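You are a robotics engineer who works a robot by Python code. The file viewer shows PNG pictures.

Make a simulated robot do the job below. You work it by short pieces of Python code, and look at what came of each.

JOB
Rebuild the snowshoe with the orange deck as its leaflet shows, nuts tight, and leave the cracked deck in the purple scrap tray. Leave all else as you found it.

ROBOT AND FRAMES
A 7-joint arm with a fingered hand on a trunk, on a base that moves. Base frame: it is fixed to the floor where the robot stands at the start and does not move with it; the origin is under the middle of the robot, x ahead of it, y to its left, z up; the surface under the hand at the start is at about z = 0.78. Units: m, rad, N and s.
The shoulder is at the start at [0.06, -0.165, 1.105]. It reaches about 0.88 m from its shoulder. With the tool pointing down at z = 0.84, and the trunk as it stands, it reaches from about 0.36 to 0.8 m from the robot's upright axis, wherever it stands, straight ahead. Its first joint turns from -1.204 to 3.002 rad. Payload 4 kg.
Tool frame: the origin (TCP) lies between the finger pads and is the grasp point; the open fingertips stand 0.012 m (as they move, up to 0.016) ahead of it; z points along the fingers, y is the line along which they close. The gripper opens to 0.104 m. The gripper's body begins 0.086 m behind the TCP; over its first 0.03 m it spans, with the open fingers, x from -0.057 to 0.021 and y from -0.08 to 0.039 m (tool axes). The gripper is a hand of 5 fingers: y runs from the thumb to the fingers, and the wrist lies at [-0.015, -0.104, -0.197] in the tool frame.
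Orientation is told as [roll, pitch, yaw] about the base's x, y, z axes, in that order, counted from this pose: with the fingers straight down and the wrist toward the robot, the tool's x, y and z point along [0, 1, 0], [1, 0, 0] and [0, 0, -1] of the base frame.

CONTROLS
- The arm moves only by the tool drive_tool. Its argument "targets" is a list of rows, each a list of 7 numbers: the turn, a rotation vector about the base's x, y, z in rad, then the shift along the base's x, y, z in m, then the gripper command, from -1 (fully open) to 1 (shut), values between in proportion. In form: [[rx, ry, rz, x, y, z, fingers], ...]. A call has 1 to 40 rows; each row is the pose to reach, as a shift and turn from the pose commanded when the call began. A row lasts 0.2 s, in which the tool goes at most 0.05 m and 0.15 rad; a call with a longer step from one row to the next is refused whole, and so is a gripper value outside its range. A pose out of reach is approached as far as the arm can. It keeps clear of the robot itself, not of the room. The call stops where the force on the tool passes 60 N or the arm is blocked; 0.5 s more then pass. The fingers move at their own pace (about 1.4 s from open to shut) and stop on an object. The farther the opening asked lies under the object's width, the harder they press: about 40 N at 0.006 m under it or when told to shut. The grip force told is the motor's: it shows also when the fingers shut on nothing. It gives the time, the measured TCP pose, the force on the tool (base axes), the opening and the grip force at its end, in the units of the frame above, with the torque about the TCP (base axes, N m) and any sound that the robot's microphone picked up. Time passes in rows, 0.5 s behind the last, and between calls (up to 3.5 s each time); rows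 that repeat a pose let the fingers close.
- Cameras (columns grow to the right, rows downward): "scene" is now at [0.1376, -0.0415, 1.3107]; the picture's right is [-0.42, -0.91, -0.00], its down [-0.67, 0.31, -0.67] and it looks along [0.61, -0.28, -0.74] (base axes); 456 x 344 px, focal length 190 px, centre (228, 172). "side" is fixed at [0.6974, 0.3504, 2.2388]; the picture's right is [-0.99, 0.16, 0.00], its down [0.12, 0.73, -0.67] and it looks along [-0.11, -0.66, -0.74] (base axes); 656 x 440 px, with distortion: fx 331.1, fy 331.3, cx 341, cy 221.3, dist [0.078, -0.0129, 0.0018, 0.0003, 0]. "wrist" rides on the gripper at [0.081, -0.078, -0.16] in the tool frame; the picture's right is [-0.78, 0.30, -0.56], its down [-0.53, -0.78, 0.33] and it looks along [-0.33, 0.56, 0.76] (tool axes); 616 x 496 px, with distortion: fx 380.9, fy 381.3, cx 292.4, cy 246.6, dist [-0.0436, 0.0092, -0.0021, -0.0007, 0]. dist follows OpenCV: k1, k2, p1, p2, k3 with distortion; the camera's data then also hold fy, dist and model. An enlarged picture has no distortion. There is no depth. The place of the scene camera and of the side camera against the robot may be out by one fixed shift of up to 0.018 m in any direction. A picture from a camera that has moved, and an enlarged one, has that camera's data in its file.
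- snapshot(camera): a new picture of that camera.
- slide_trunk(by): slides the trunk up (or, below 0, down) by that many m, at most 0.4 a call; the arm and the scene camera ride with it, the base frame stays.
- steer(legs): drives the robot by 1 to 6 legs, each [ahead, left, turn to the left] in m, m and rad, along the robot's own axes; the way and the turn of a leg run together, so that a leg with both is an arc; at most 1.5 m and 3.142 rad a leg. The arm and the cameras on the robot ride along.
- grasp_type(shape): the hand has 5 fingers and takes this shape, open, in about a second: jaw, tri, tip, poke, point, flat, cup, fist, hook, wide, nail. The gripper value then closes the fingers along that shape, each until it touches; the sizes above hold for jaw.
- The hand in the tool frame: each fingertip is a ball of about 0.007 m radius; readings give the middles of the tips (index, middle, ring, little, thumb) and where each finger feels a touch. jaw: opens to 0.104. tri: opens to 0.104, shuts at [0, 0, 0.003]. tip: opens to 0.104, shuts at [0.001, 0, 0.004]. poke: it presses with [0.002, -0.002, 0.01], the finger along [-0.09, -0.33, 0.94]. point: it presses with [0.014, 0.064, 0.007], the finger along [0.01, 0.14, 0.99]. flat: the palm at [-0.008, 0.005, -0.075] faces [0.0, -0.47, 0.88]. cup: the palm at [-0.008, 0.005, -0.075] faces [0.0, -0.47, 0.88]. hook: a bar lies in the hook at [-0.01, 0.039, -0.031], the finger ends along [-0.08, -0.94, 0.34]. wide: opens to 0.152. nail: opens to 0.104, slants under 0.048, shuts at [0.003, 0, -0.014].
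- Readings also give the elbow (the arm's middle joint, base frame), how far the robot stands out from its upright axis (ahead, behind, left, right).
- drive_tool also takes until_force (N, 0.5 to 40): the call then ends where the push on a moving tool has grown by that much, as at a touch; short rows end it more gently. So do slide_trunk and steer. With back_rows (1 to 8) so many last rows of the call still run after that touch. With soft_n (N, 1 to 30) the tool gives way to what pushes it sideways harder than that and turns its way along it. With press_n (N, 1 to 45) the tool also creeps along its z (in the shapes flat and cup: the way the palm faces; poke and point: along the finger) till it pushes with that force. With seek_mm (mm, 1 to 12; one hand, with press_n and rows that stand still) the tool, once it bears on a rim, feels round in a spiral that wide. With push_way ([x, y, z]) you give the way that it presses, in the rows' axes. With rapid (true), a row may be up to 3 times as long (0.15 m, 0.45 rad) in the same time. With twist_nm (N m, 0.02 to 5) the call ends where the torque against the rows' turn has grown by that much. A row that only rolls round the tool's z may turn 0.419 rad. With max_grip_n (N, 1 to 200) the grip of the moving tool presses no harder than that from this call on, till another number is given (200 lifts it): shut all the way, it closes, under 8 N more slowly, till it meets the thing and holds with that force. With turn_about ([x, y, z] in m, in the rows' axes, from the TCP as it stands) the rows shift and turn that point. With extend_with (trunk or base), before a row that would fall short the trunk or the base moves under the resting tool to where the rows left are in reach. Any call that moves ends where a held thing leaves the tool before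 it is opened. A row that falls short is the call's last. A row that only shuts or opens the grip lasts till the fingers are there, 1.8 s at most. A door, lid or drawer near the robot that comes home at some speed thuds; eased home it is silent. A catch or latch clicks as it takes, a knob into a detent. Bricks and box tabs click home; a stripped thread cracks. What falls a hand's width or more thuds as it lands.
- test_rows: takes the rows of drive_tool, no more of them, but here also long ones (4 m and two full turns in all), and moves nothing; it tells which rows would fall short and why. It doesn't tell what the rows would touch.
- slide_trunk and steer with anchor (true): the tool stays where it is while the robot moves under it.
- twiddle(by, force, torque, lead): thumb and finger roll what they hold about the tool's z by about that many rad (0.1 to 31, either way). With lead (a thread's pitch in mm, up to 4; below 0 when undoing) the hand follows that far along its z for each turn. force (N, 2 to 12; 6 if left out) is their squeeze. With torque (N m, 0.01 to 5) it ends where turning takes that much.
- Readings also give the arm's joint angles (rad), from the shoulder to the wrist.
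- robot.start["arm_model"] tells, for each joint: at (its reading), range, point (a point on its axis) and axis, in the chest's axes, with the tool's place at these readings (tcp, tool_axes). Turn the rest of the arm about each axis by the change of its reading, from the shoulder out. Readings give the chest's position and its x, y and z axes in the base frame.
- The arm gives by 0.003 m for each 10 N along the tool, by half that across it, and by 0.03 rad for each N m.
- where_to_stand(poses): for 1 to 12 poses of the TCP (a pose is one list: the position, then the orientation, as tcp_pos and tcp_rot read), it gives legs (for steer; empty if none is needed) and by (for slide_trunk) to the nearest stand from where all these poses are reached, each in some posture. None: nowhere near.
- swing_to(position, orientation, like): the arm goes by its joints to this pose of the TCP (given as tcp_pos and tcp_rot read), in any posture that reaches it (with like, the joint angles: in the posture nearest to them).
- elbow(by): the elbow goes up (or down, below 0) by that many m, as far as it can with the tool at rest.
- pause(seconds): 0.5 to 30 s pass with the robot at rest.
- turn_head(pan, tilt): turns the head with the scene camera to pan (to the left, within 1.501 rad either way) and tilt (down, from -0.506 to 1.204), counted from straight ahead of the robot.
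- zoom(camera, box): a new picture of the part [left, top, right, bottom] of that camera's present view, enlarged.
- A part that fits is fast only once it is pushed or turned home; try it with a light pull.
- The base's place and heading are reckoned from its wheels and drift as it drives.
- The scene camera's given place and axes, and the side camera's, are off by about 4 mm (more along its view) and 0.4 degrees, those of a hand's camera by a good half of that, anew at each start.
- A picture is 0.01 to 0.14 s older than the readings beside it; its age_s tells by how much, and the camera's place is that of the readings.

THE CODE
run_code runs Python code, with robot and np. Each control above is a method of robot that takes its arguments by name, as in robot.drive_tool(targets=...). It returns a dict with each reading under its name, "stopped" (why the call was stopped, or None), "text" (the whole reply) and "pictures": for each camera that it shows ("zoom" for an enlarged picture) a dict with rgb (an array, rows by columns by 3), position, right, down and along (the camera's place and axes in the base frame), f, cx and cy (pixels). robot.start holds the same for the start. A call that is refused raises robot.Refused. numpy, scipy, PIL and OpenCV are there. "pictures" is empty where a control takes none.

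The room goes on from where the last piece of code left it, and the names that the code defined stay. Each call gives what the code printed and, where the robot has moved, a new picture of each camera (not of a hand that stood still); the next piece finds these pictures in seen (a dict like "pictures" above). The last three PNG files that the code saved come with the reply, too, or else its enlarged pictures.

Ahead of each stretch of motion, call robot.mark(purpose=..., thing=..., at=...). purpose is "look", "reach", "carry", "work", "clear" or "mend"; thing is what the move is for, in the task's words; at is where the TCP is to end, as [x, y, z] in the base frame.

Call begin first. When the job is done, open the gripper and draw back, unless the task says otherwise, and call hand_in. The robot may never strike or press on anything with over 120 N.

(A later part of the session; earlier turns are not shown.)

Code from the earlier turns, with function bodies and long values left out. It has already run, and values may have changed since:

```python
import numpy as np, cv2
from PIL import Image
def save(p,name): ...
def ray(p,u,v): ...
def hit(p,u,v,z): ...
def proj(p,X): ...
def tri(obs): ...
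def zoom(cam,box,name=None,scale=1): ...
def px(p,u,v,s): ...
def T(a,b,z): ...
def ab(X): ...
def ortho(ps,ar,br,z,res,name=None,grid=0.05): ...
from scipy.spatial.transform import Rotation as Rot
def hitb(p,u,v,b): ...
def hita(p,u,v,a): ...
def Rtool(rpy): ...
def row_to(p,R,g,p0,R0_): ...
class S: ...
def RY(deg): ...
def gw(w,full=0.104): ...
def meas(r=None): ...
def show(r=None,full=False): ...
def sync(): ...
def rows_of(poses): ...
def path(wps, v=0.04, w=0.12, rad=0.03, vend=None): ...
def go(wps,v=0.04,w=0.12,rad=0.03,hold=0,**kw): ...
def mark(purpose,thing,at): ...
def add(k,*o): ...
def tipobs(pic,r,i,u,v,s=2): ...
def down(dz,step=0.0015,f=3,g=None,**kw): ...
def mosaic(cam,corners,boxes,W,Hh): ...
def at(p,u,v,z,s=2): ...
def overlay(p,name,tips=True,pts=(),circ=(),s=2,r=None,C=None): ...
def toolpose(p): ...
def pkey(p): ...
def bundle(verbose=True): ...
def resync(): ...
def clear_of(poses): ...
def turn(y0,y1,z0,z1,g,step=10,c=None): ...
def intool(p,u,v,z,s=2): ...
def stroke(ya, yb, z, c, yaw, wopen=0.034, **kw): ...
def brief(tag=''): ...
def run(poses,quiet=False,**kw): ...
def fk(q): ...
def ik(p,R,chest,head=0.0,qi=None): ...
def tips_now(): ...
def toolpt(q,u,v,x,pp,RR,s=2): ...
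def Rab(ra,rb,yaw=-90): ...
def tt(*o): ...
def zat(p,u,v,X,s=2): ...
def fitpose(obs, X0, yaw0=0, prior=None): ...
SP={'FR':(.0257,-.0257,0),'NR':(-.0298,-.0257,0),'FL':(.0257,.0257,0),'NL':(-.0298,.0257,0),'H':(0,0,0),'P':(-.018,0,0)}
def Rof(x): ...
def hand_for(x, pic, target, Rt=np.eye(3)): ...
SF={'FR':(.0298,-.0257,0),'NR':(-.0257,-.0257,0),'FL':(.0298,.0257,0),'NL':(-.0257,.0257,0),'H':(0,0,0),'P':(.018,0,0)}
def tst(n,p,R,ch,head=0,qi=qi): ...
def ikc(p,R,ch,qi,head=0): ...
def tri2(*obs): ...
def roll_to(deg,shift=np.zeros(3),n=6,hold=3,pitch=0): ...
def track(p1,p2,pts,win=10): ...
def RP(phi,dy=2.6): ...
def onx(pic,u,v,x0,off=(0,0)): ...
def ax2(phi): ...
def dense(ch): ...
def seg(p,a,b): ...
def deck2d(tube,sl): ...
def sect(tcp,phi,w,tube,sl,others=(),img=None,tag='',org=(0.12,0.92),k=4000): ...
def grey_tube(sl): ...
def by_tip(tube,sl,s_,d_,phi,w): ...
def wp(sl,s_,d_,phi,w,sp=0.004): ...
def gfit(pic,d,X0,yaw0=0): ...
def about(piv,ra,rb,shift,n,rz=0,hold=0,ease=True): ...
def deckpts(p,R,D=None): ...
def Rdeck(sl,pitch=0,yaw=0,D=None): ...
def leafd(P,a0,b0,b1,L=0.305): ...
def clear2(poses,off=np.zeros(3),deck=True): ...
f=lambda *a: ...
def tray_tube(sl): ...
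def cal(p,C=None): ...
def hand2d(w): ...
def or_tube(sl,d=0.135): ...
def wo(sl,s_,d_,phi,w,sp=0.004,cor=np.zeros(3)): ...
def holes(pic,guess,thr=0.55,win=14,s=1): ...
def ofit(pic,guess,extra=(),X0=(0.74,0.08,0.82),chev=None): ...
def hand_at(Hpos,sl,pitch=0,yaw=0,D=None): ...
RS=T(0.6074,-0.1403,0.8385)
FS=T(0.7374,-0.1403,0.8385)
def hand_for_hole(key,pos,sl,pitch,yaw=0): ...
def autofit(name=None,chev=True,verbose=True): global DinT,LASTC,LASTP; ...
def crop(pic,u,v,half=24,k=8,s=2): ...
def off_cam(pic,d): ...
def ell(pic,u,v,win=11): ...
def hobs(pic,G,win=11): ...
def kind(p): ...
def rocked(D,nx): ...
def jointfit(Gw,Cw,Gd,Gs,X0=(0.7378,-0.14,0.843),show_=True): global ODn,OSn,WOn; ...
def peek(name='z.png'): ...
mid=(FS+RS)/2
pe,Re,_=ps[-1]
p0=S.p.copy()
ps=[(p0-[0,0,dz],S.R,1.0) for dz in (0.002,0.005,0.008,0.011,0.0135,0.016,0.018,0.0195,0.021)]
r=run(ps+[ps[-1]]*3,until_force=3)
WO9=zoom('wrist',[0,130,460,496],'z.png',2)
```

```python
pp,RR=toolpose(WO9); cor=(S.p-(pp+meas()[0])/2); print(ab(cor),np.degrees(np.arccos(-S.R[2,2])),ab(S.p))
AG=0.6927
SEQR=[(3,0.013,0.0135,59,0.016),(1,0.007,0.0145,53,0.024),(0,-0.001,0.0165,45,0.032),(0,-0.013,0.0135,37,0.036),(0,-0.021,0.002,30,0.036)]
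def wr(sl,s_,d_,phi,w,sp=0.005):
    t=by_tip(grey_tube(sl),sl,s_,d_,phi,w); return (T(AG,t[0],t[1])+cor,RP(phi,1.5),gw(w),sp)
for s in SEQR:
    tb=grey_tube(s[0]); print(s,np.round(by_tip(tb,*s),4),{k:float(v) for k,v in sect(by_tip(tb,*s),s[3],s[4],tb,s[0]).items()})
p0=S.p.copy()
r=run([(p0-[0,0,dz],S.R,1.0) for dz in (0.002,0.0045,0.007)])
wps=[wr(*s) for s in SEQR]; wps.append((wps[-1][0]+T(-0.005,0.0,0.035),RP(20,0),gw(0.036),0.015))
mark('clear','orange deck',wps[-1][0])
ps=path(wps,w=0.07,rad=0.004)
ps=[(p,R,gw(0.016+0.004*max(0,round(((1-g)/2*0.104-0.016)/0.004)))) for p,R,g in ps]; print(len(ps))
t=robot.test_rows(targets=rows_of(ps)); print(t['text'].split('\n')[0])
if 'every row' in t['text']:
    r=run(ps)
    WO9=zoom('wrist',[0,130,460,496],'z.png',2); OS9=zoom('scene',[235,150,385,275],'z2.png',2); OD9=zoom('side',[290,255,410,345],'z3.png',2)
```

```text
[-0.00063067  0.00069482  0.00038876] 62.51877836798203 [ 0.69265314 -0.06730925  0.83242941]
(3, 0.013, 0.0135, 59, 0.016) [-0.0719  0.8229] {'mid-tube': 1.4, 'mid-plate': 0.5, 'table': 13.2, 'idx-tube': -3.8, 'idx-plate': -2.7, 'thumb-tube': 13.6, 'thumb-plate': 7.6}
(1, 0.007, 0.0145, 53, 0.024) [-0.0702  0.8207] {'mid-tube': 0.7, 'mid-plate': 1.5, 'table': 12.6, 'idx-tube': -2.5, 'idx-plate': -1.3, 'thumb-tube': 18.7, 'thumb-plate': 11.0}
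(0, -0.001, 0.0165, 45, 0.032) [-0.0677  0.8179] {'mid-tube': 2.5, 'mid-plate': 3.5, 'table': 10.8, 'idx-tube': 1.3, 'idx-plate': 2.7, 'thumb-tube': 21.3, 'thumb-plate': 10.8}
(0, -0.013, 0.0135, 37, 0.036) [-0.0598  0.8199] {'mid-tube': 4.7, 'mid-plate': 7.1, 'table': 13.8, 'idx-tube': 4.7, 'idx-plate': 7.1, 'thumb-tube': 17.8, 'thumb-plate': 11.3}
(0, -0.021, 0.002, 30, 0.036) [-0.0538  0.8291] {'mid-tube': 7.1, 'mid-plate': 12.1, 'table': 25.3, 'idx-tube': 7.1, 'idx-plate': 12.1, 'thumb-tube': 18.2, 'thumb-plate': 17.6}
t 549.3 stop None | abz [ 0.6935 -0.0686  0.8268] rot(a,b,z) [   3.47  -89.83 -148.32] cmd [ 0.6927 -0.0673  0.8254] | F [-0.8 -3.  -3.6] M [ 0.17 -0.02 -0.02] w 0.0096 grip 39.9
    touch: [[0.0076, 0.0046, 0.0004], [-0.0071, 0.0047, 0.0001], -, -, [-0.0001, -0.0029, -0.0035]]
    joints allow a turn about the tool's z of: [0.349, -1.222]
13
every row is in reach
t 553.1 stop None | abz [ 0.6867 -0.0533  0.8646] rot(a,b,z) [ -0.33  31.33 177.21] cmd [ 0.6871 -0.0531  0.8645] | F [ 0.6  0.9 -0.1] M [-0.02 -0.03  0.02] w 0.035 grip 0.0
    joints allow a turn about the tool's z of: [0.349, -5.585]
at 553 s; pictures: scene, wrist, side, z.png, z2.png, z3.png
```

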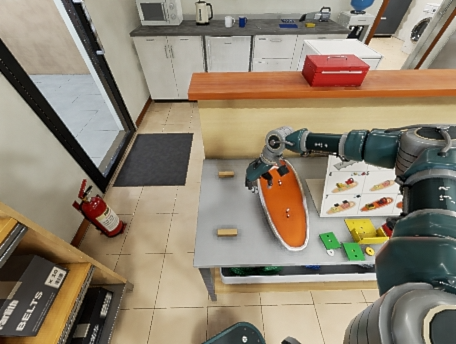

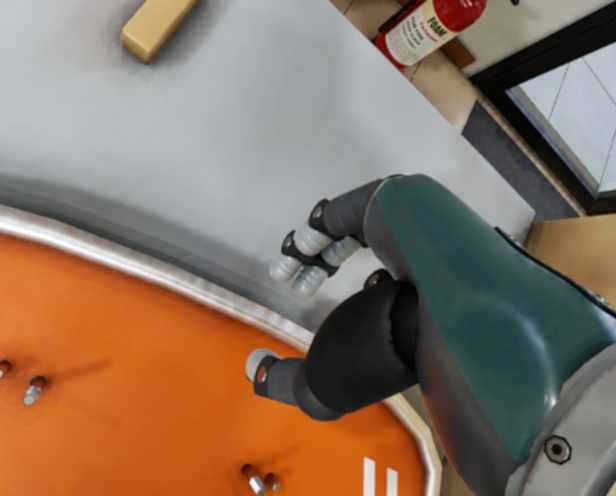

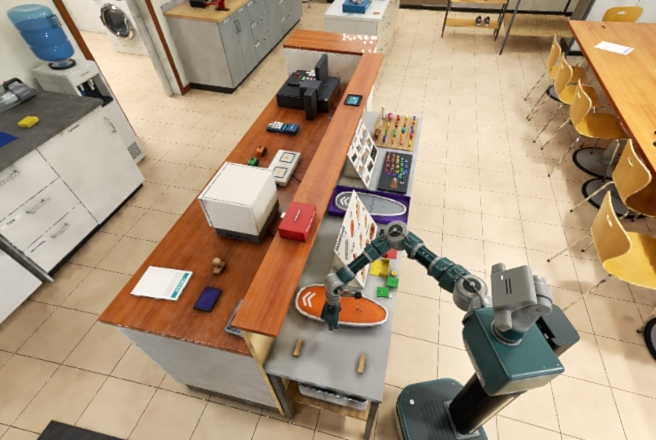

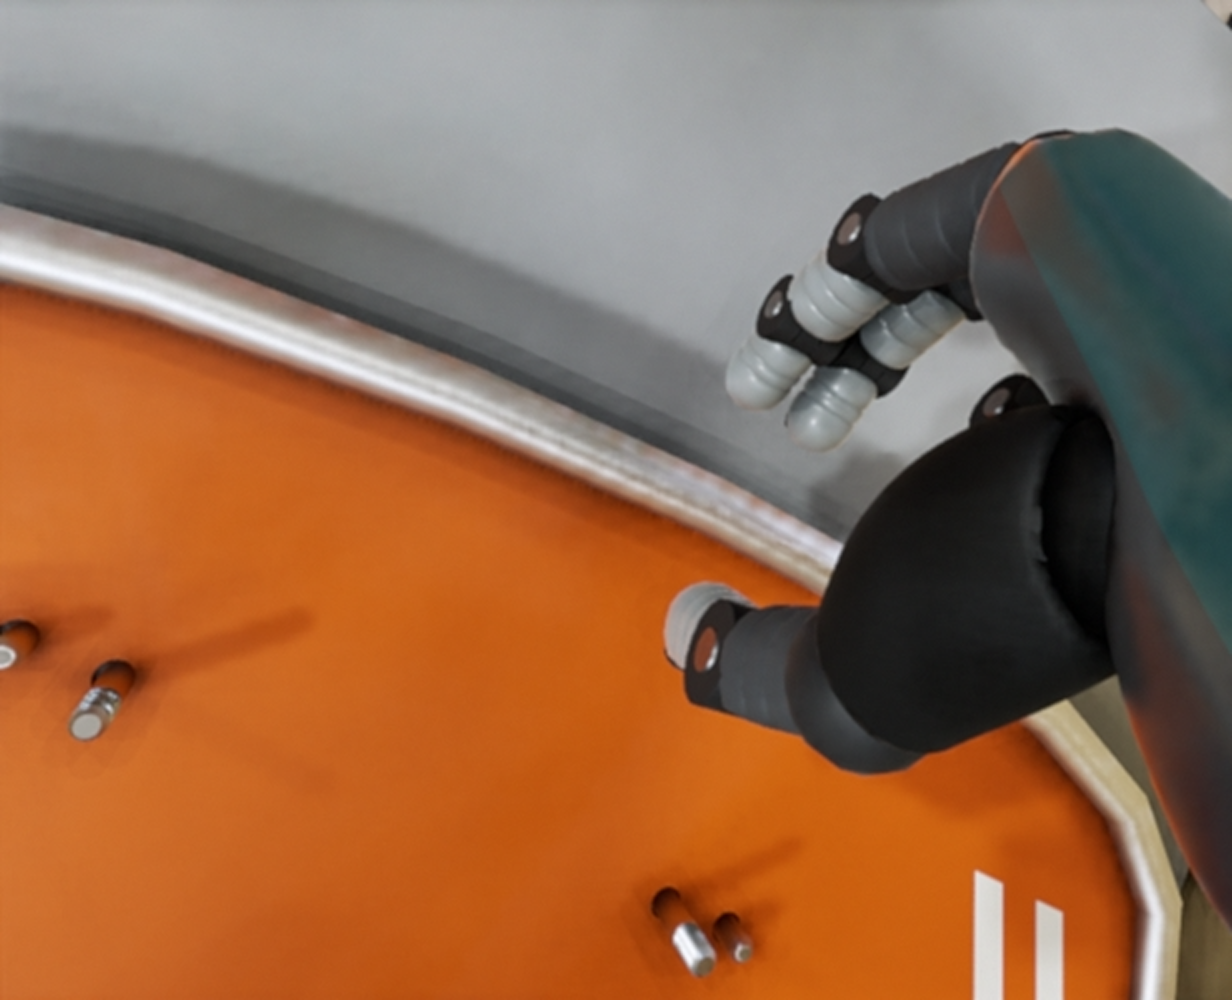

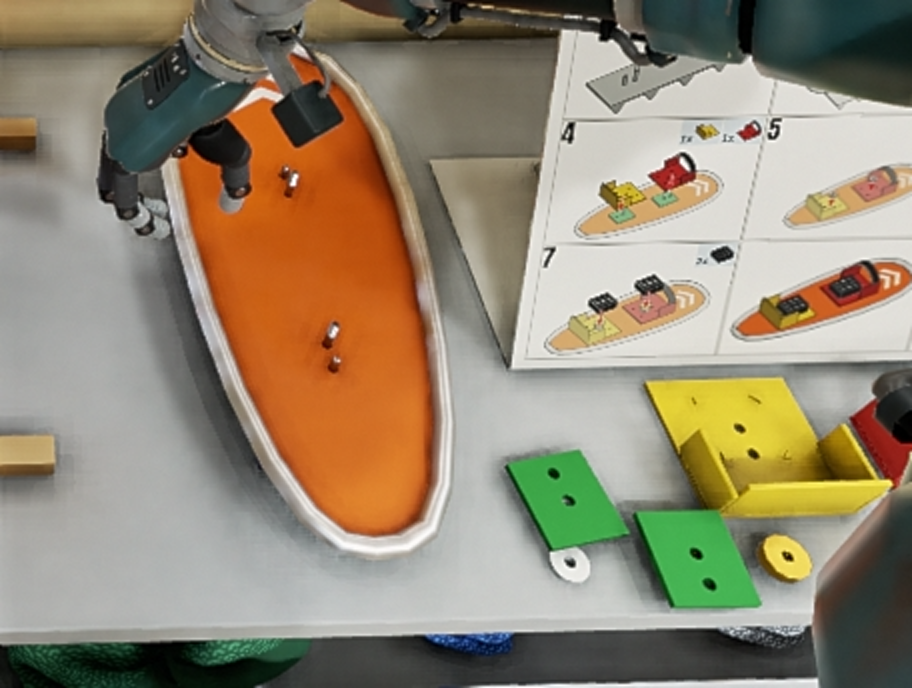

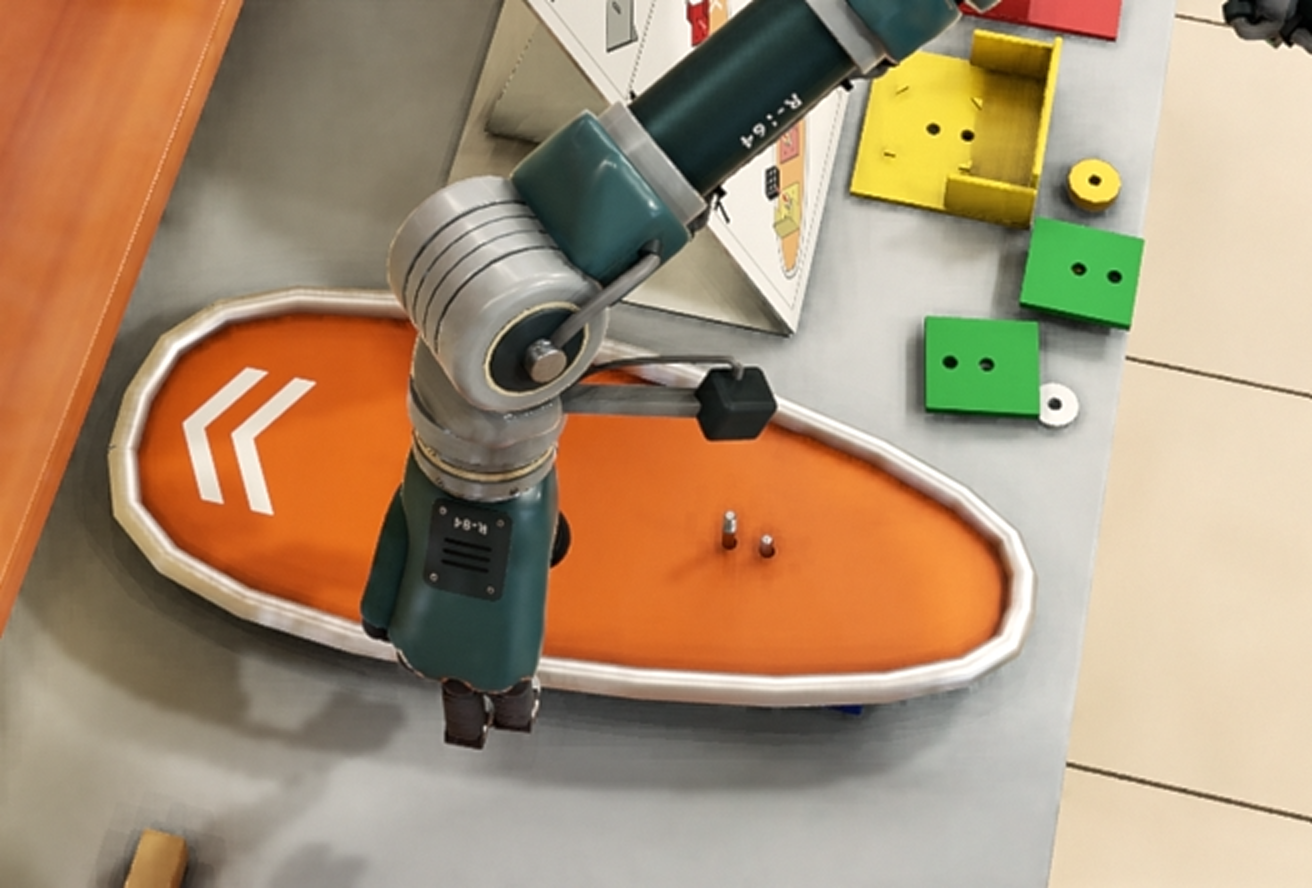

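```python
WO9=zoom('wrist',[0,130,460,496])
print('stud tips wrist',f(WO9,86,725,0.8385),f(WO9,702,966,0.8385),'pins',f(WO9,5,657,0.8227),f(WO9,743,955,0.8227))
print('chevron tri',np.round(ab(tri2((WO9,976,870),(OD9,273,514))),4))
print('holes',f(WO9,115,677,0.8138),f(WO9,669,904,0.8138), 'chev side',f(OD9,273,514,0.8138),f(OD9,316,381,0.8138),'chev wrist',f(WO9,976,870,0.8138))
SS=zoom('scene',[312,222,382,268],'z.png',2); SD=zoom('side',[370,268,405,303],'z2.png',2)
```

```text
stud tips wrist [ 0.6059 -0.1412  0.8385] [ 0.7362 -0.1414  0.8385] pins [ 0.5884 -0.1413  0.8227] [ 0.7552 -0.1417  0.8227]
chevron tri [ 0.8194 -0.1042  0.812 ]
holes [ 0.6055 -0.1403  0.8138] [ 0.7364 -0.1403  0.8138] chev side [ 0.819  -0.1033  0.8138] [ 0.8192 -0.1762  0.8138] chev wrist [ 0.8176 -0.1039  0.8138]
at 553 s; pictures: z.png, z2.png
```

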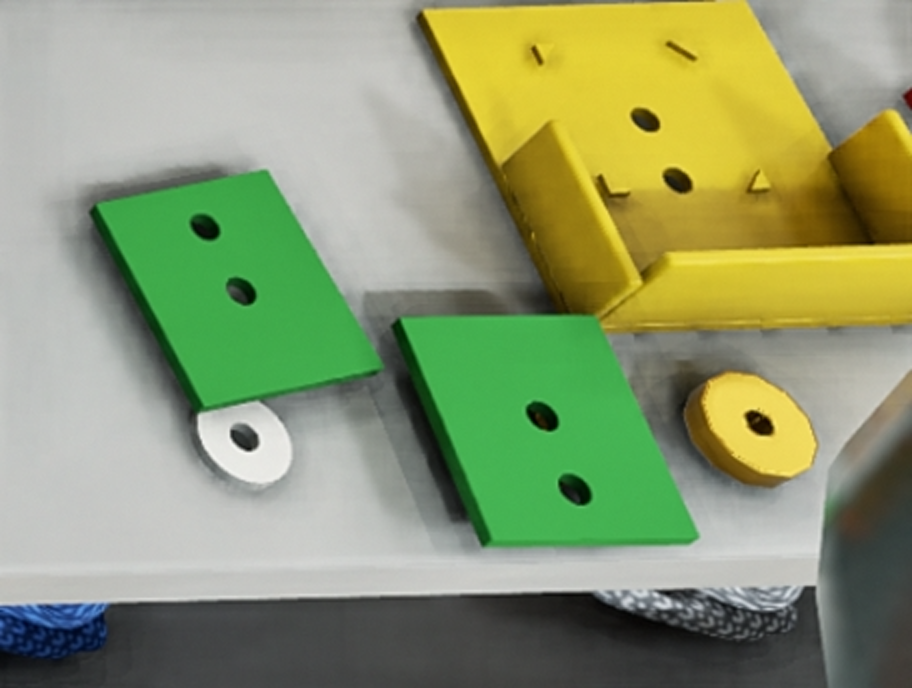

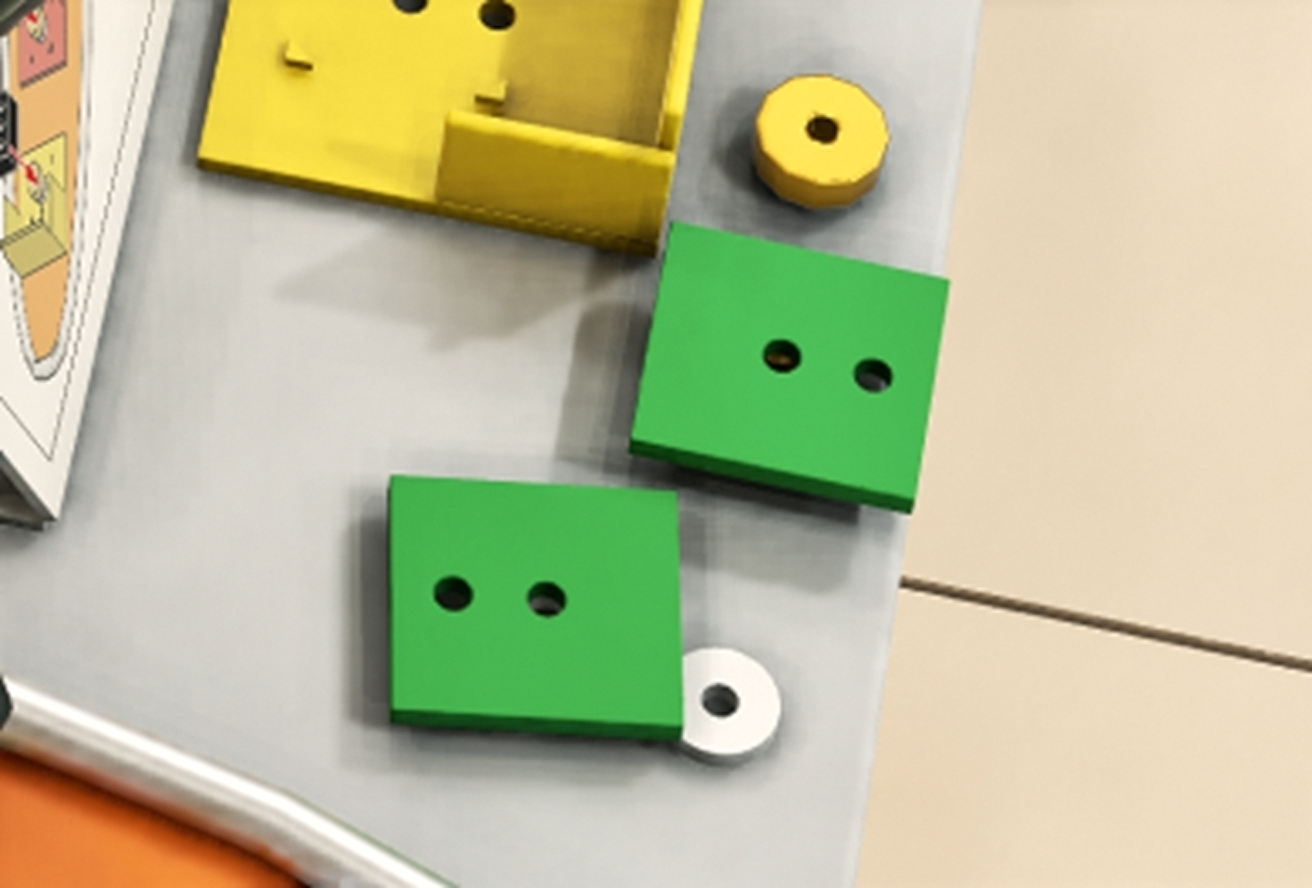

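```python
def rows_of(poses):
    rows=[];prev=np.zeros(3)
    for p,R,g in poses:
        v=Rot.from_matrix(R@S.R.T).as_rotvec(); n=np.linalg.norm(v)
        if n>1e-6:
            v2=v*(1-2*np.pi/n)
            if np.linalg.norm(v2-prev)<np.linalg.norm(v-prev): v=v2
        prev=v; rows.append([float(x) for x in list(v)+list(p-S.p)+[g]])
    return rows
xr=fitpose([(SS,u,v,2,SP[k]) for k,(u,v) in dict(FL=(399,317),FR=(598,316),NL=(489,541),NR=(698,537),H=(542,416),P=(575,490)).items()]+[(SD,u,v,2,SP[k]) for k,(u,v) in dict(FL=(630,440),FR=(671,223),NL=(913,499),NR=(949,281),H=(782,356),P=(873,375)).items()],[0.466,-0.334,0.798])
xf=fitpose([(SS,u,v,2,SF[k]) for k,(u,v) in dict(FL=(97,204),FR=(268,170),NL=(203,405),NR=(383,367),H=(241,292),P=(205,227)).items()]+[(SD,u,v,2,SF[k]) for k,(u,v) in dict(FL=(391,709),FR=(391,476),NL=(684,726),NR=(677,492),H=(546,599),P=(453,594)).items()],[0.503,-0.273,0.792],9)
GR=T(0.4645,-0.3340,0.7990)
mark('reach','rear green spacer',GR)
wps=[(T(0.63,-0.11,0.895),Rab(-8,0,165),gw(0.05)),(T(0.52,-0.24,0.89),Rab(0,0,240),gw(0.062)),(GR+[0,0,0.055],RY(-90),gw(0.062)),(GR+[0,0,0.022],RY(-90),gw(0.062),0.015)]
ps=path(wps,v=0.04,w=0.14); print(len(ps),clear_of(ps),clear2(ps,deck=False))
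t=robot.test_rows(targets=rows_of(ps)); print(t['text'].split('\n')[0])
```

```text
origin [ 0.4665 -0.3327  0.8029] tilt a,b / yaw [-0.43  0.04 -1.06] rms mm 0.371
origin [ 0.5035 -0.2735  0.7941] tilt a,b / yaw [-0.07  0.35  9.39] rms mm 0.386
26 {'leaflet': (0.056, 'cam'), 'counter': (0.042, 'wrist'), 'panel': (0.133, 'wrist')} {'leaf1': (0.056, 'cam', 13), 'leaf2': (0.686, 'pip0', 25), 'counter': (0.042, 'wrist', 7), 'panel': (0.133, 'wrist', 8)}
every row is in reach
at 553 s; pictures: scene, wrist, side
```

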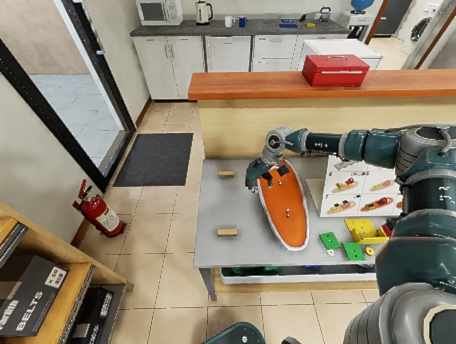

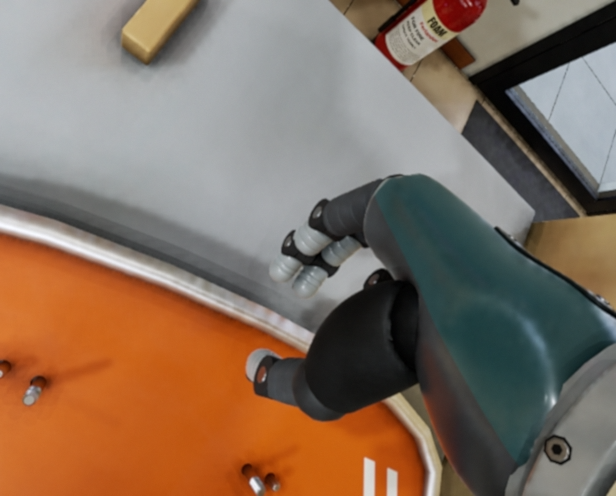

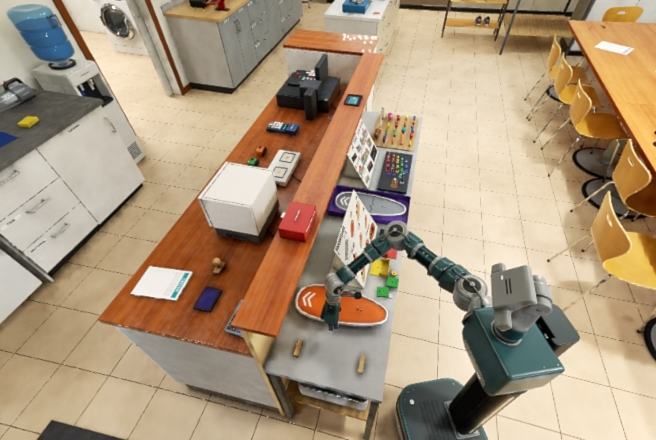

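```python
r=run(ps,max_grip_n=6); print(r['joint angles'],r['fingertips'])
WA=zoom('wrist',[160,200,420,440],'z.png',2)
```

```text
t 559.5 stop None | abz [ 0.4639 -0.3344  0.8222] rot(a,b,z) [0.29 0.29 0.06] cmd [ 0.4645 -0.334   0.821 ] | F [-0.1  0.2  0.2] M [ 0.    0.   -0.02] w 0.0619 grip 0.0
    joints allow a turn about the tool's z of: [6.283, -0.524]
[1.253, 1.798, -2.152, 2.126, -2.454, 1.358, -0.461] [[0.0091, 0.0381, 0.0035], [-0.0083, 0.0378, 0.0038], [-0.0257, -0.0069, -0.056], [-0.0362, -0.0082, -0.0616], [0.0001, -0.0389, 0.0033]]
at 559 s; pictures: scene, wrist, side, z.png
```

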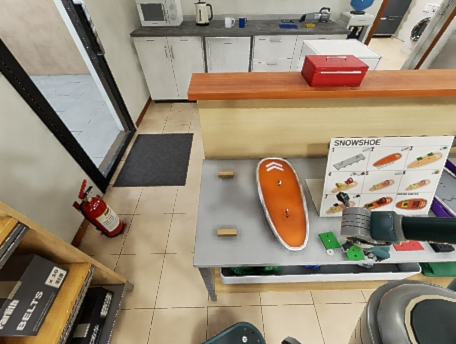

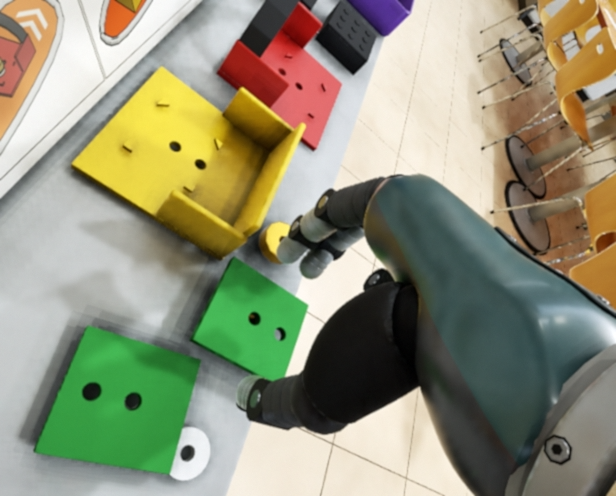

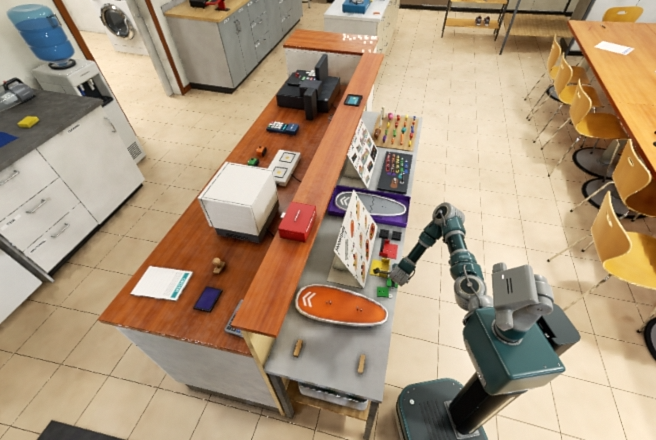

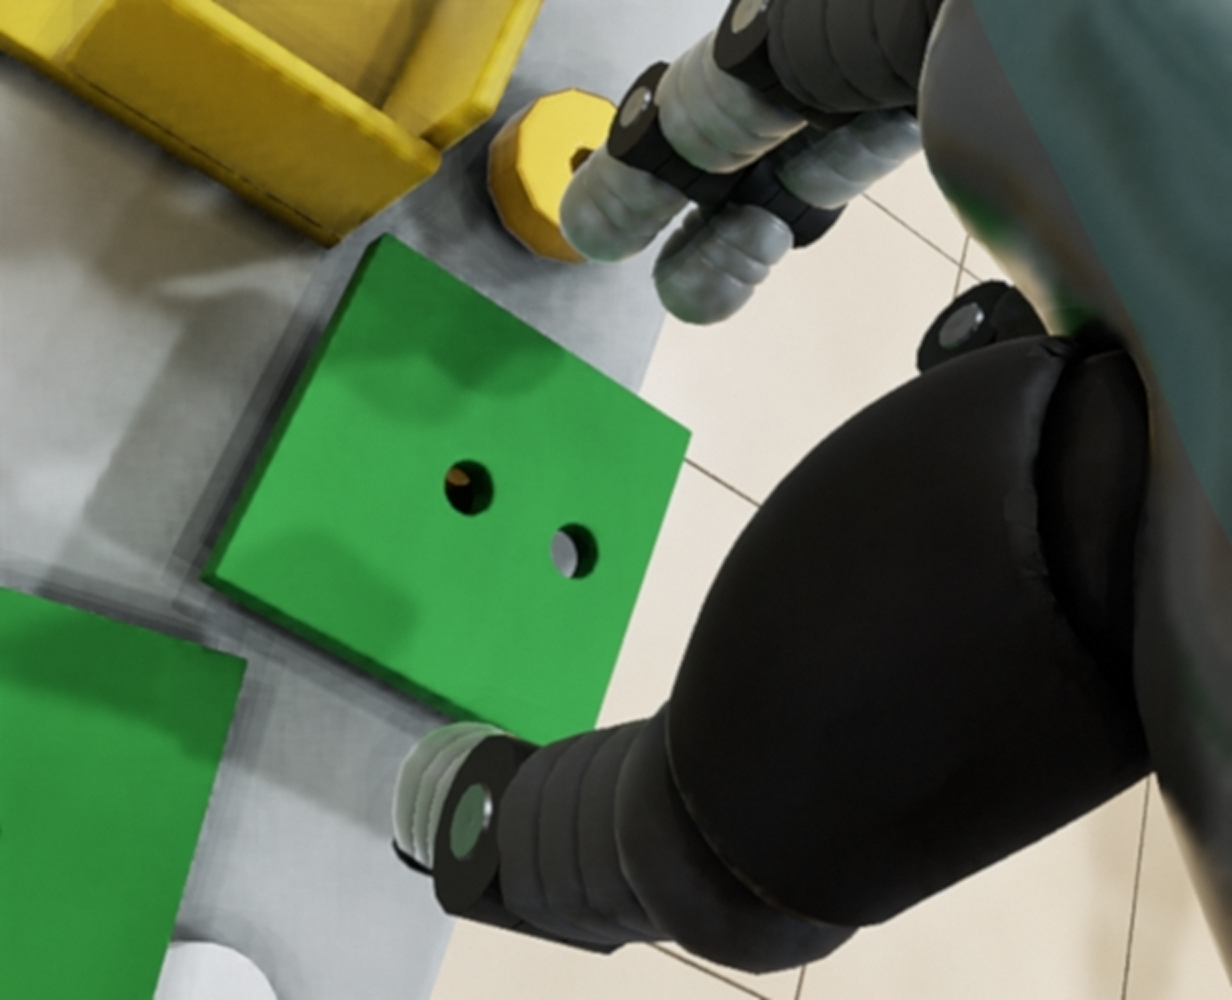

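```python
WA=zoom('wrist',[160,200,420,440]); WAf=zoom('wrist',[0,0,400,496],'z.png',2)
xr=fitpose([(WA,u,v,2,SP[k]) for k,(u,v) in dict(FL=(216,570),FR=(388,234),NR=(691,433),H=(469,488),P=(574,551)).items()],[0.466,-0.334,0.798])
pp,RR=toolpose(WA); print(ab(pp),ab(S.p))
```

```text
origin [ 0.4679 -0.3363  0.7971] tilt a,b / yaw [-0.01  0.25 -0.99] rms mm 0.094
[ 0.4629344  -0.3345963   0.82113138] [ 0.4645 -0.334   0.821 ]
at 559 s; pictures: z.png
```

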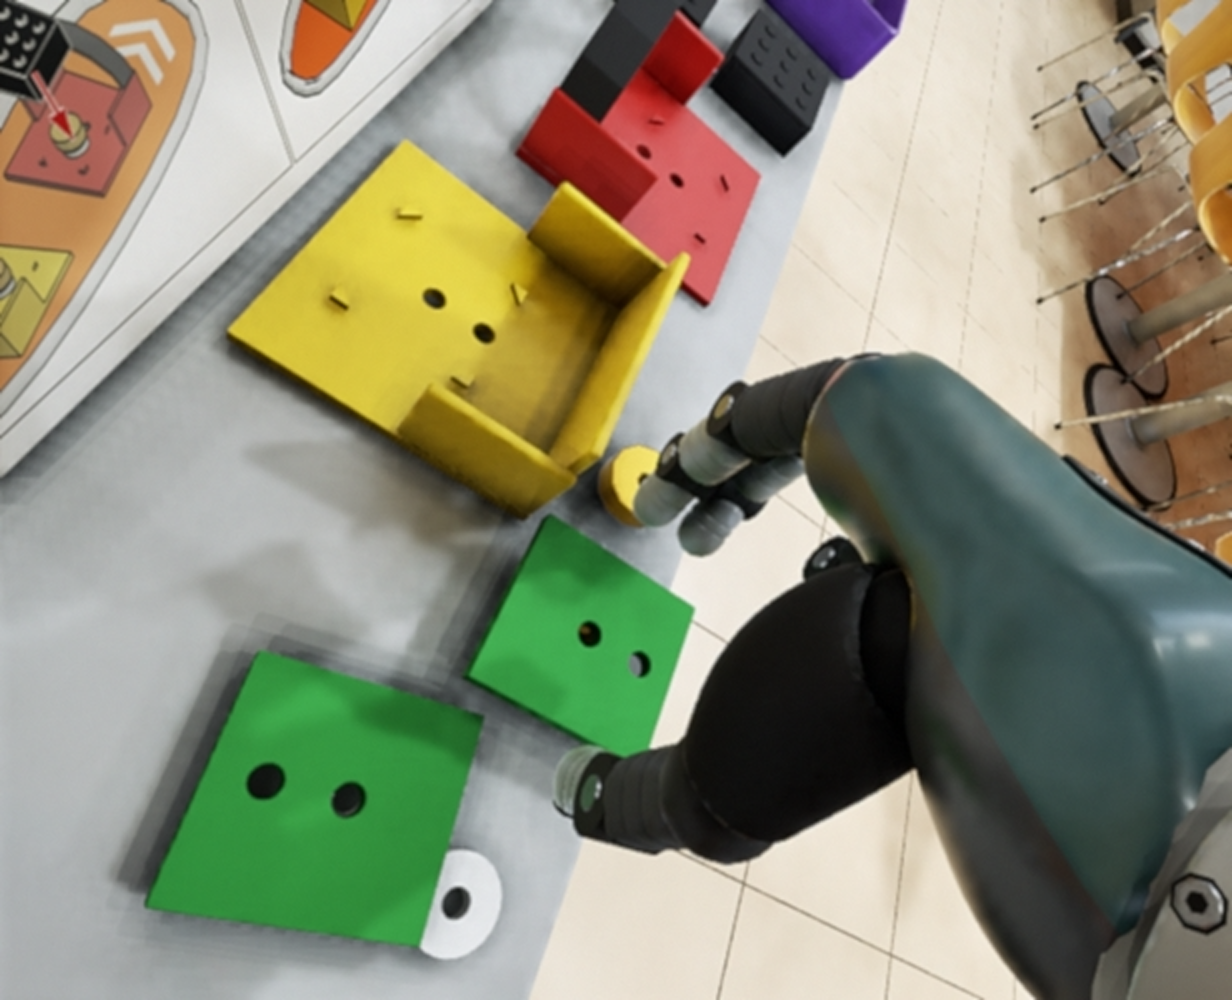

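```python
xf=fitpose([(WAf,u,v,2,SF[k]) for k,(u,v) in dict(FL=(152,902),FR=(258,653),NL=(420,943),NR=(484,717),H=(349,799),P=(266,781)).items()],[0.503,-0.273,0.792],9)
print('washer2',f(WAf,456,902,0.7865),'yellow holes',f(WAf,434,298,0.7855),f(WAf,484,333,0.7855),'red holes',f(WAf,677,180,0.7855),f(WAf,643,151,0.7855))
cor=S.p-pp; COR1=cor.copy()
GR=T(0.4659,-0.3363,0.7972)+cor; Rg=RY(-91)
mark('reach','rear green spacer',GR)
r=go([(GR+[0,0,0.01],Rg,S.g,0.008),(GR,Rg,S.g,0.005)],rad=0.004,until_force=2.5)
if not r['stopped']:
    r=run([(GR,Rg,1.0)]*2,max_grip_n=6); print(r['fingertips'])
    mark('carry','rear green spacer',T(0.605,-0.1403,0.823))
    r=run([(GR+[0,0,dz],Rg,1.0) for dz in (0.002,0.006,0.012)])
WA2=zoom('wrist',[160,200,420,440],'z.png',2)
```

```text
origin [ 0.5045 -0.2757  0.787 ] tilt a,b / yaw [-1.79  3.82  9.96] rms mm 0.25
washer2 [ 0.4698 -0.2648  0.7865] yellow holes [ 0.5538 -0.4113  0.7855] [ 0.5357 -0.4115  0.7855] red holes [ 0.504  -0.5406  0.7855] [ 0.5225 -0.54    0.7855]
t 561.0 stop None | abz [ 0.4677 -0.3357  0.7976] rot(a,b,z) [ 0.46 -0.12 -0.91] cmd [ 0.4675 -0.3357  0.7971] | F [ 0.9 -0.7 -0.2] M [ 0.    0.   -0.02] w 0.0619 grip 0.1
    joints allow a turn about the tool's z of: [5.76, -0.524]
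t 562.3 stop None | abz [ 0.4677 -0.3357  0.7976] rot(a,b,z) [ 0.46 -0.12 -0.91] cmd [ 0.4675 -0.3357  0.7971] | F [-0.   1.1  0.3] M [ 0.02 -0.04  0.04] w 0.0469 grip 5.7
    mean force: [0.04, 0.01, 0.28]
    touch: [[0.0089, 0.0251, 0.0036], [-0.009, 0.0251, 0.0044], -, -, [0.0005, -0.0269, 0.0029]]
    joints allow a turn about the tool's z of: [5.76, -0.524]
[[0.0096, 0.0302, 0.0043], [-0.0092, 0.0305, 0.004], [-0.0248, -0.007, -0.059], [-0.0365, -0.0073, -0.065], [-0.0001, -0.0329, 0.0038]]
t 563.4 stop None | abz [ 0.4678 -0.3362  0.8095] rot(a,b,z) [ 0.46 -0.12 -0.91] cmd [ 0.4675 -0.3357  0.8091] | F [ 0.9 -0.1 -0.6] M [ 0.01  0.   -0.01] w 0.0463 grip 6.4
    touch: [[0.009, 0.0241, 0.0039], [-0.0091, 0.0242, 0.0041], -, -, [0.0004, -0.0277, 0.003]]
    joints allow a turn about the tool's z of: [6.283, -0.524]
at 563 s; pictures: scene, wrist, side, z.png
```

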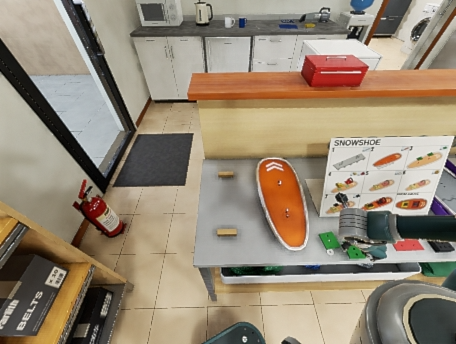

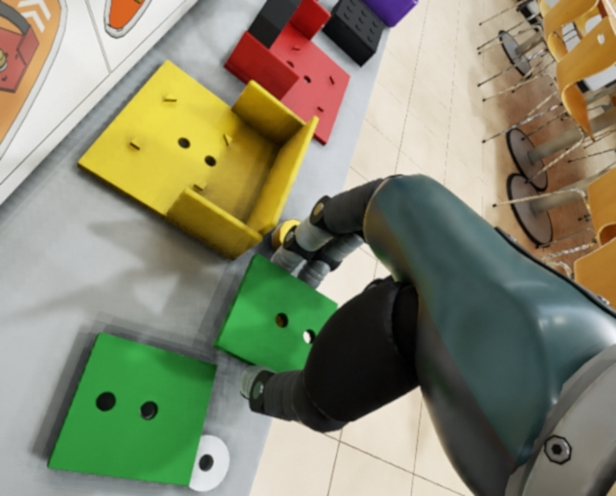

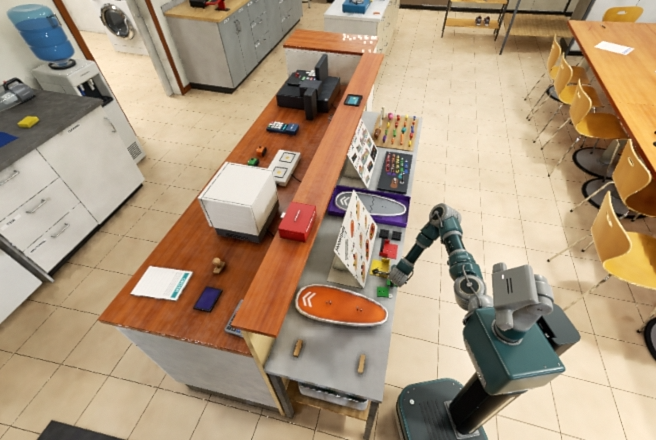

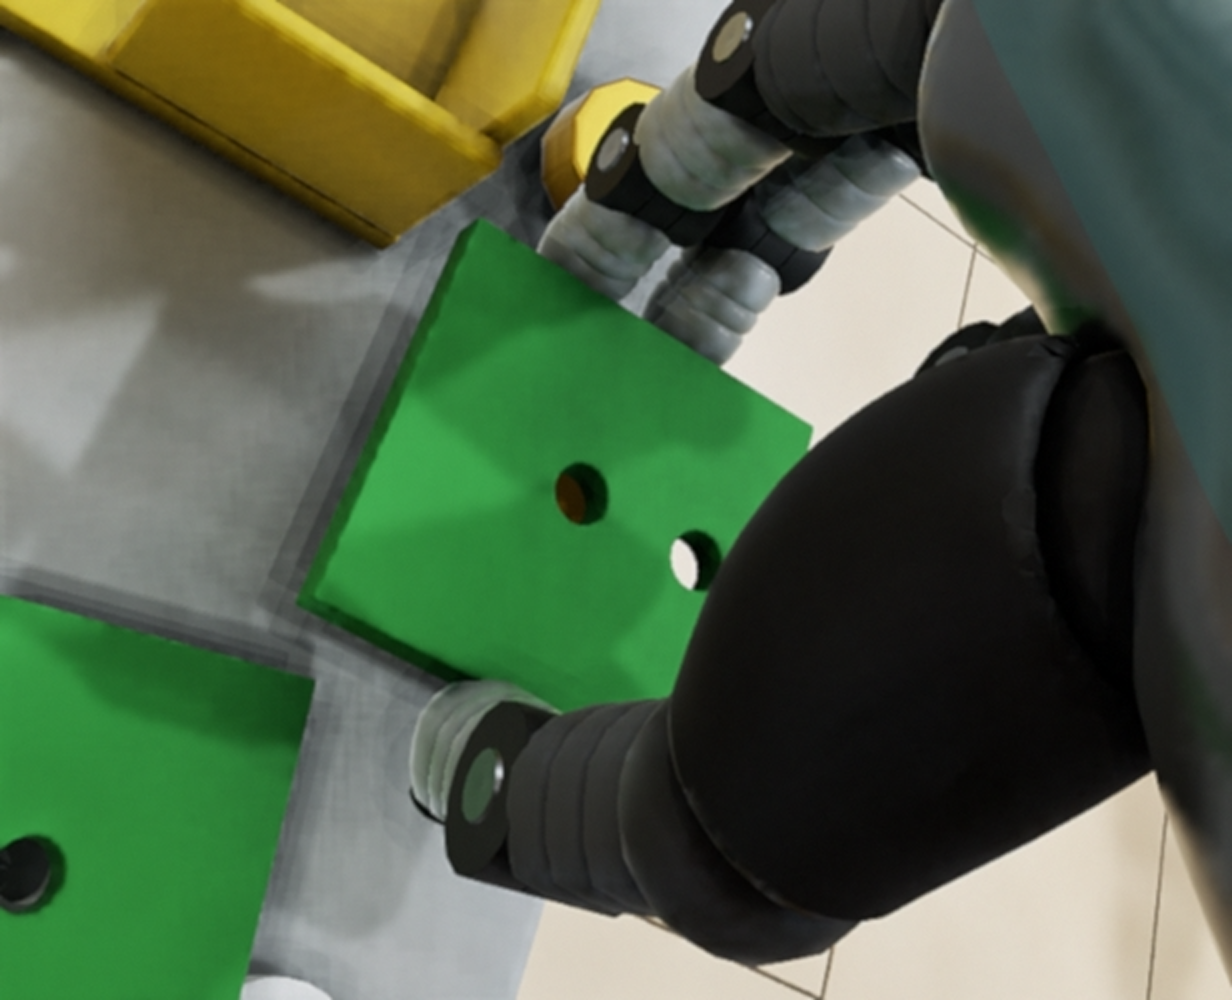

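```python
ps=path([(S.p+T(0,0.003,0.025),None,1.0,0.015),(T(0.50,-0.25,0.86),RY(-90),1.0),(T(0.562,-0.143,0.853),RY(-90),1.0)],v=0.035,rad=0.03); print(len(ps),clear_of(ps))
r=run(ps); print(r['fingertips'])
WA3=zoom('wrist',[120,200,380,440],'z.png',2)
```

```text
9 {'leaflet': (0.088, 'fing'), 'counter': (0.182, 'cam'), 'panel': (0.25, 'cam')}
t 566.2 stop None | abz [ 0.5624 -0.1431  0.8538] rot(a,b,z) [ 0.34  0.06 -0.22] cmd [ 0.562 -0.143  0.853] | F [ 0.5  0.4 -1.4] M [ 0.02 -0.03  0.  ] w 0.0462 grip 5.8
    touch: [[0.0099, 0.0238, 0.0043], [-0.0086, 0.0239, 0.0038], -, -, [-0.0001, -0.0274, 0.003]]
    joints allow a turn about the tool's z of: [3.665, -1.222]
[[0.0096, 0.0285, 0.0043], [-0.0094, 0.0286, 0.0039], [-0.025, -0.0039, -0.0647], [-0.0361, -0.0047, -0.0718], [-0.0001, -0.0329, 0.0038]]
at 566 s; pictures: scene, wrist, side, z.png
```

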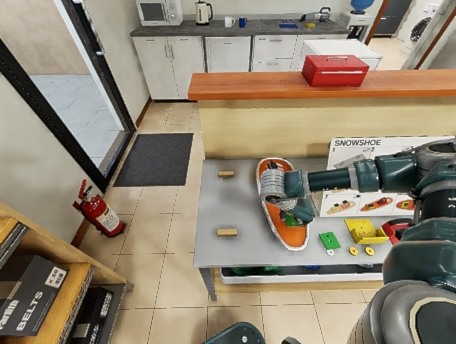

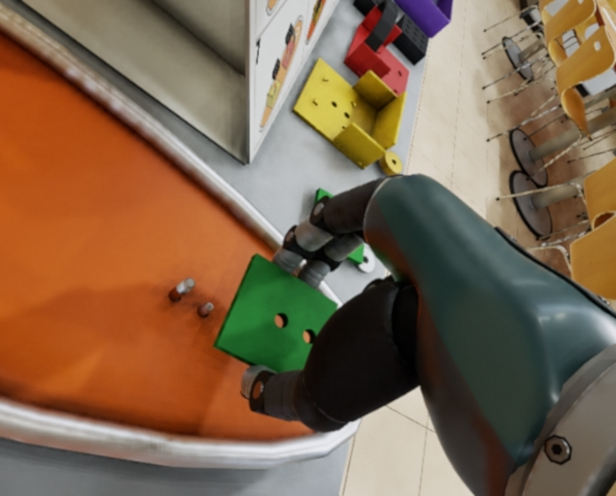

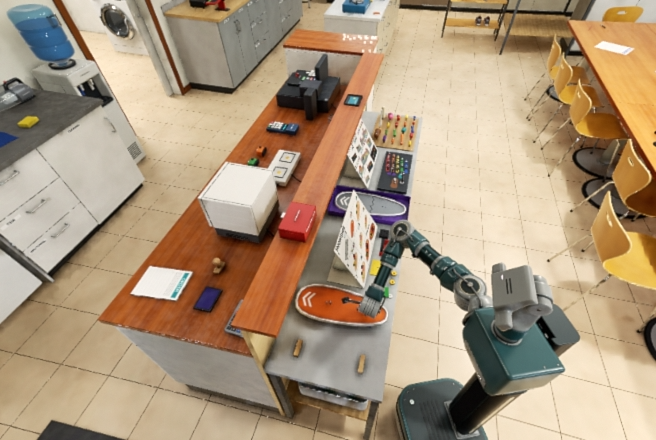

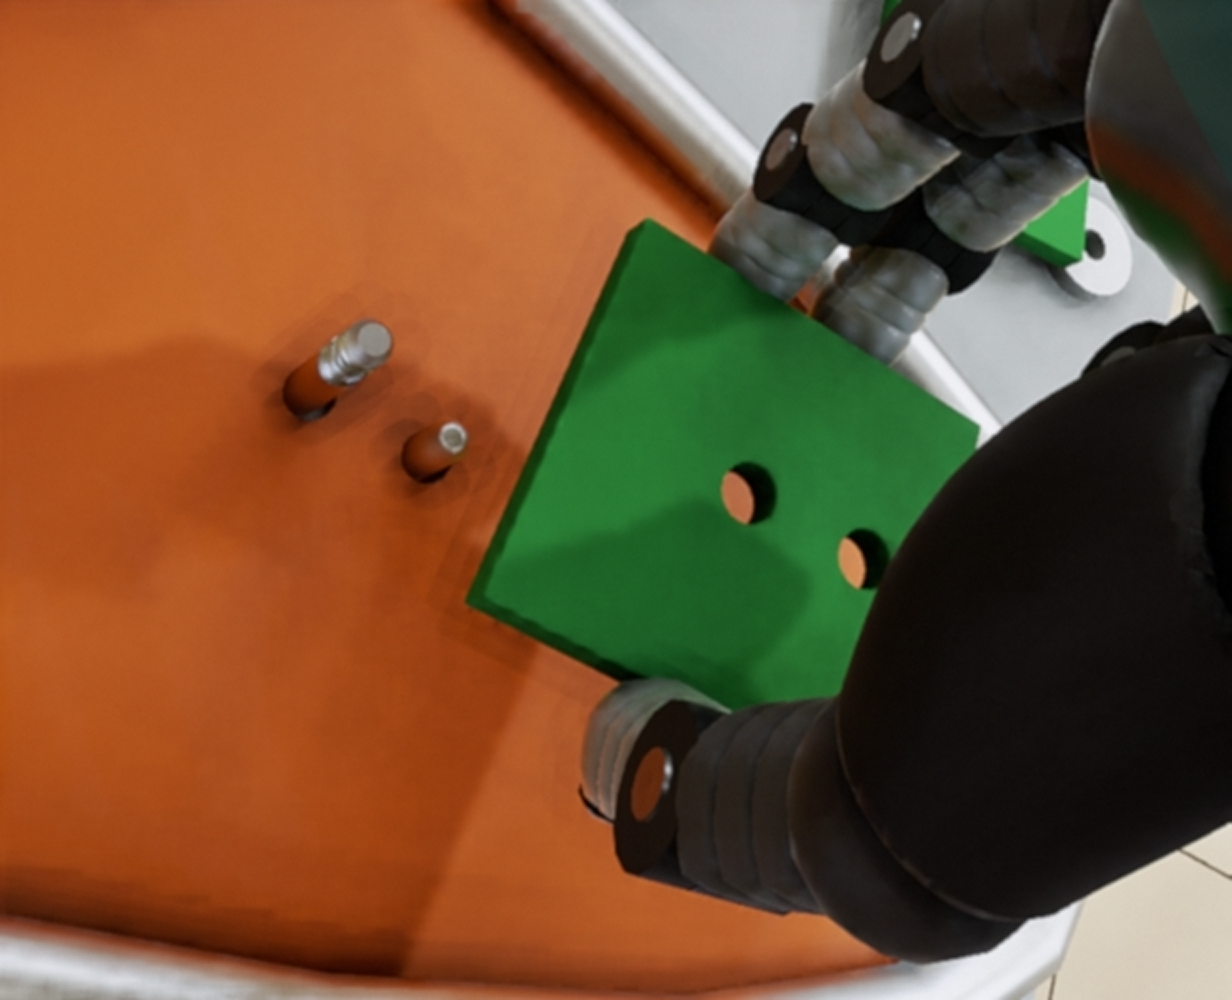

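```python
WA3=zoom('wrist',[120,200,380,440])
x=fitpose([(WA3,u,v,2,SP[k]) for k,(u,v) in dict(FL=(483,597),FR=(651,219),NR=(979,426),H=(748,493),P=(865,559)).items()],[0.564,-0.141,0.853])
pp,RR=toolpose(WA3); print(ab(pp),ab(S.p))
print('stud',f(WA3,374,338,0.8385),'pin',f(WA3,453,437,0.8227),'holes',f(WA3,310,393,0.8138),f(WA3,428,456,0.8138))
```

```text
origin [ 0.5617 -0.1412  0.8538] tilt a,b / yaw [-0.68  1.15  0.3 ] rms mm 0.146
[ 0.56096284 -0.1431566   0.85381911] [ 0.562 -0.143  0.853]
stud [ 0.6082 -0.1409  0.8385] pin [ 0.59   -0.1411  0.8227] holes [ 0.6076 -0.1402  0.8138] [ 0.5896 -0.1404  0.8138]
at 566 s; pictures: 619_zoom.png
```

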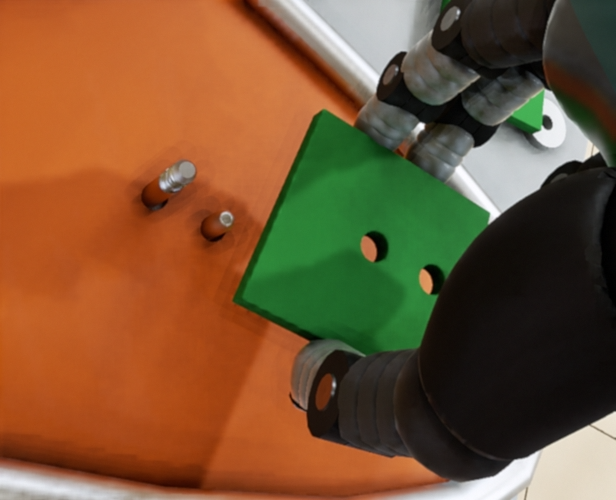

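```python
pt_=S.p+T(0.0463,0.0004,0)
def zset(p,z): return np.r_[p[:2],z]
ps=path([(zset(pt_,0.851),None,1.0,0.016),(zset(pt_,0.8465),None,1.0,0.004)],rad=0.004)
r=run(ps,quiet=True)
r=run([(zset(pt_,z),S.R,1.0) for z in (0.845,0.8435,0.842,0.840,0.837,0.834,0.8315,0.829,0.827,0.8255)],until_force=1.8); print(r['fingertips'])
WA4=zoom('wrist',[160,200,420,440],'z.png',2)
```

```text
t 569.0 stop stopped in row 5: the force on the tool changed by as much as was asked; the commanded pose now lies on the row's line, as far along as the tool got | abz [ 0.6097 -0.1421  0.8436] rot(a,b,z) [ 0.34  0.06 -0.22] cmd [ 0.6083 -0.1426  0.8436] | F [ 0.1 -0.3  0.3] M [-0.01 -0.03 -0.02] w 0.0463 grip 6.3
    touch: [[0.0083, 0.0243, 0.004], [-0.0086, 0.0247, 0.0037], -, -, [-0.0006, -0.0279, 0.0029]]
    joints allow a turn about the tool's z of: [3.665, -2.094]
    stopped in row 5: the force on the tool changed by as much as was asked; the commanded pose now lies on the row's line, as far along as the tool got
[[0.0096, 0.0285, 0.0043], [-0.0089, 0.0294, 0.0041], [-0.025, -0.0039, -0.0647], [-0.0361, -0.0047, -0.0718], [-0.0001, -0.0329, 0.0038]]
at 569 s; pictures: scene, wrist, side, z.png
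```

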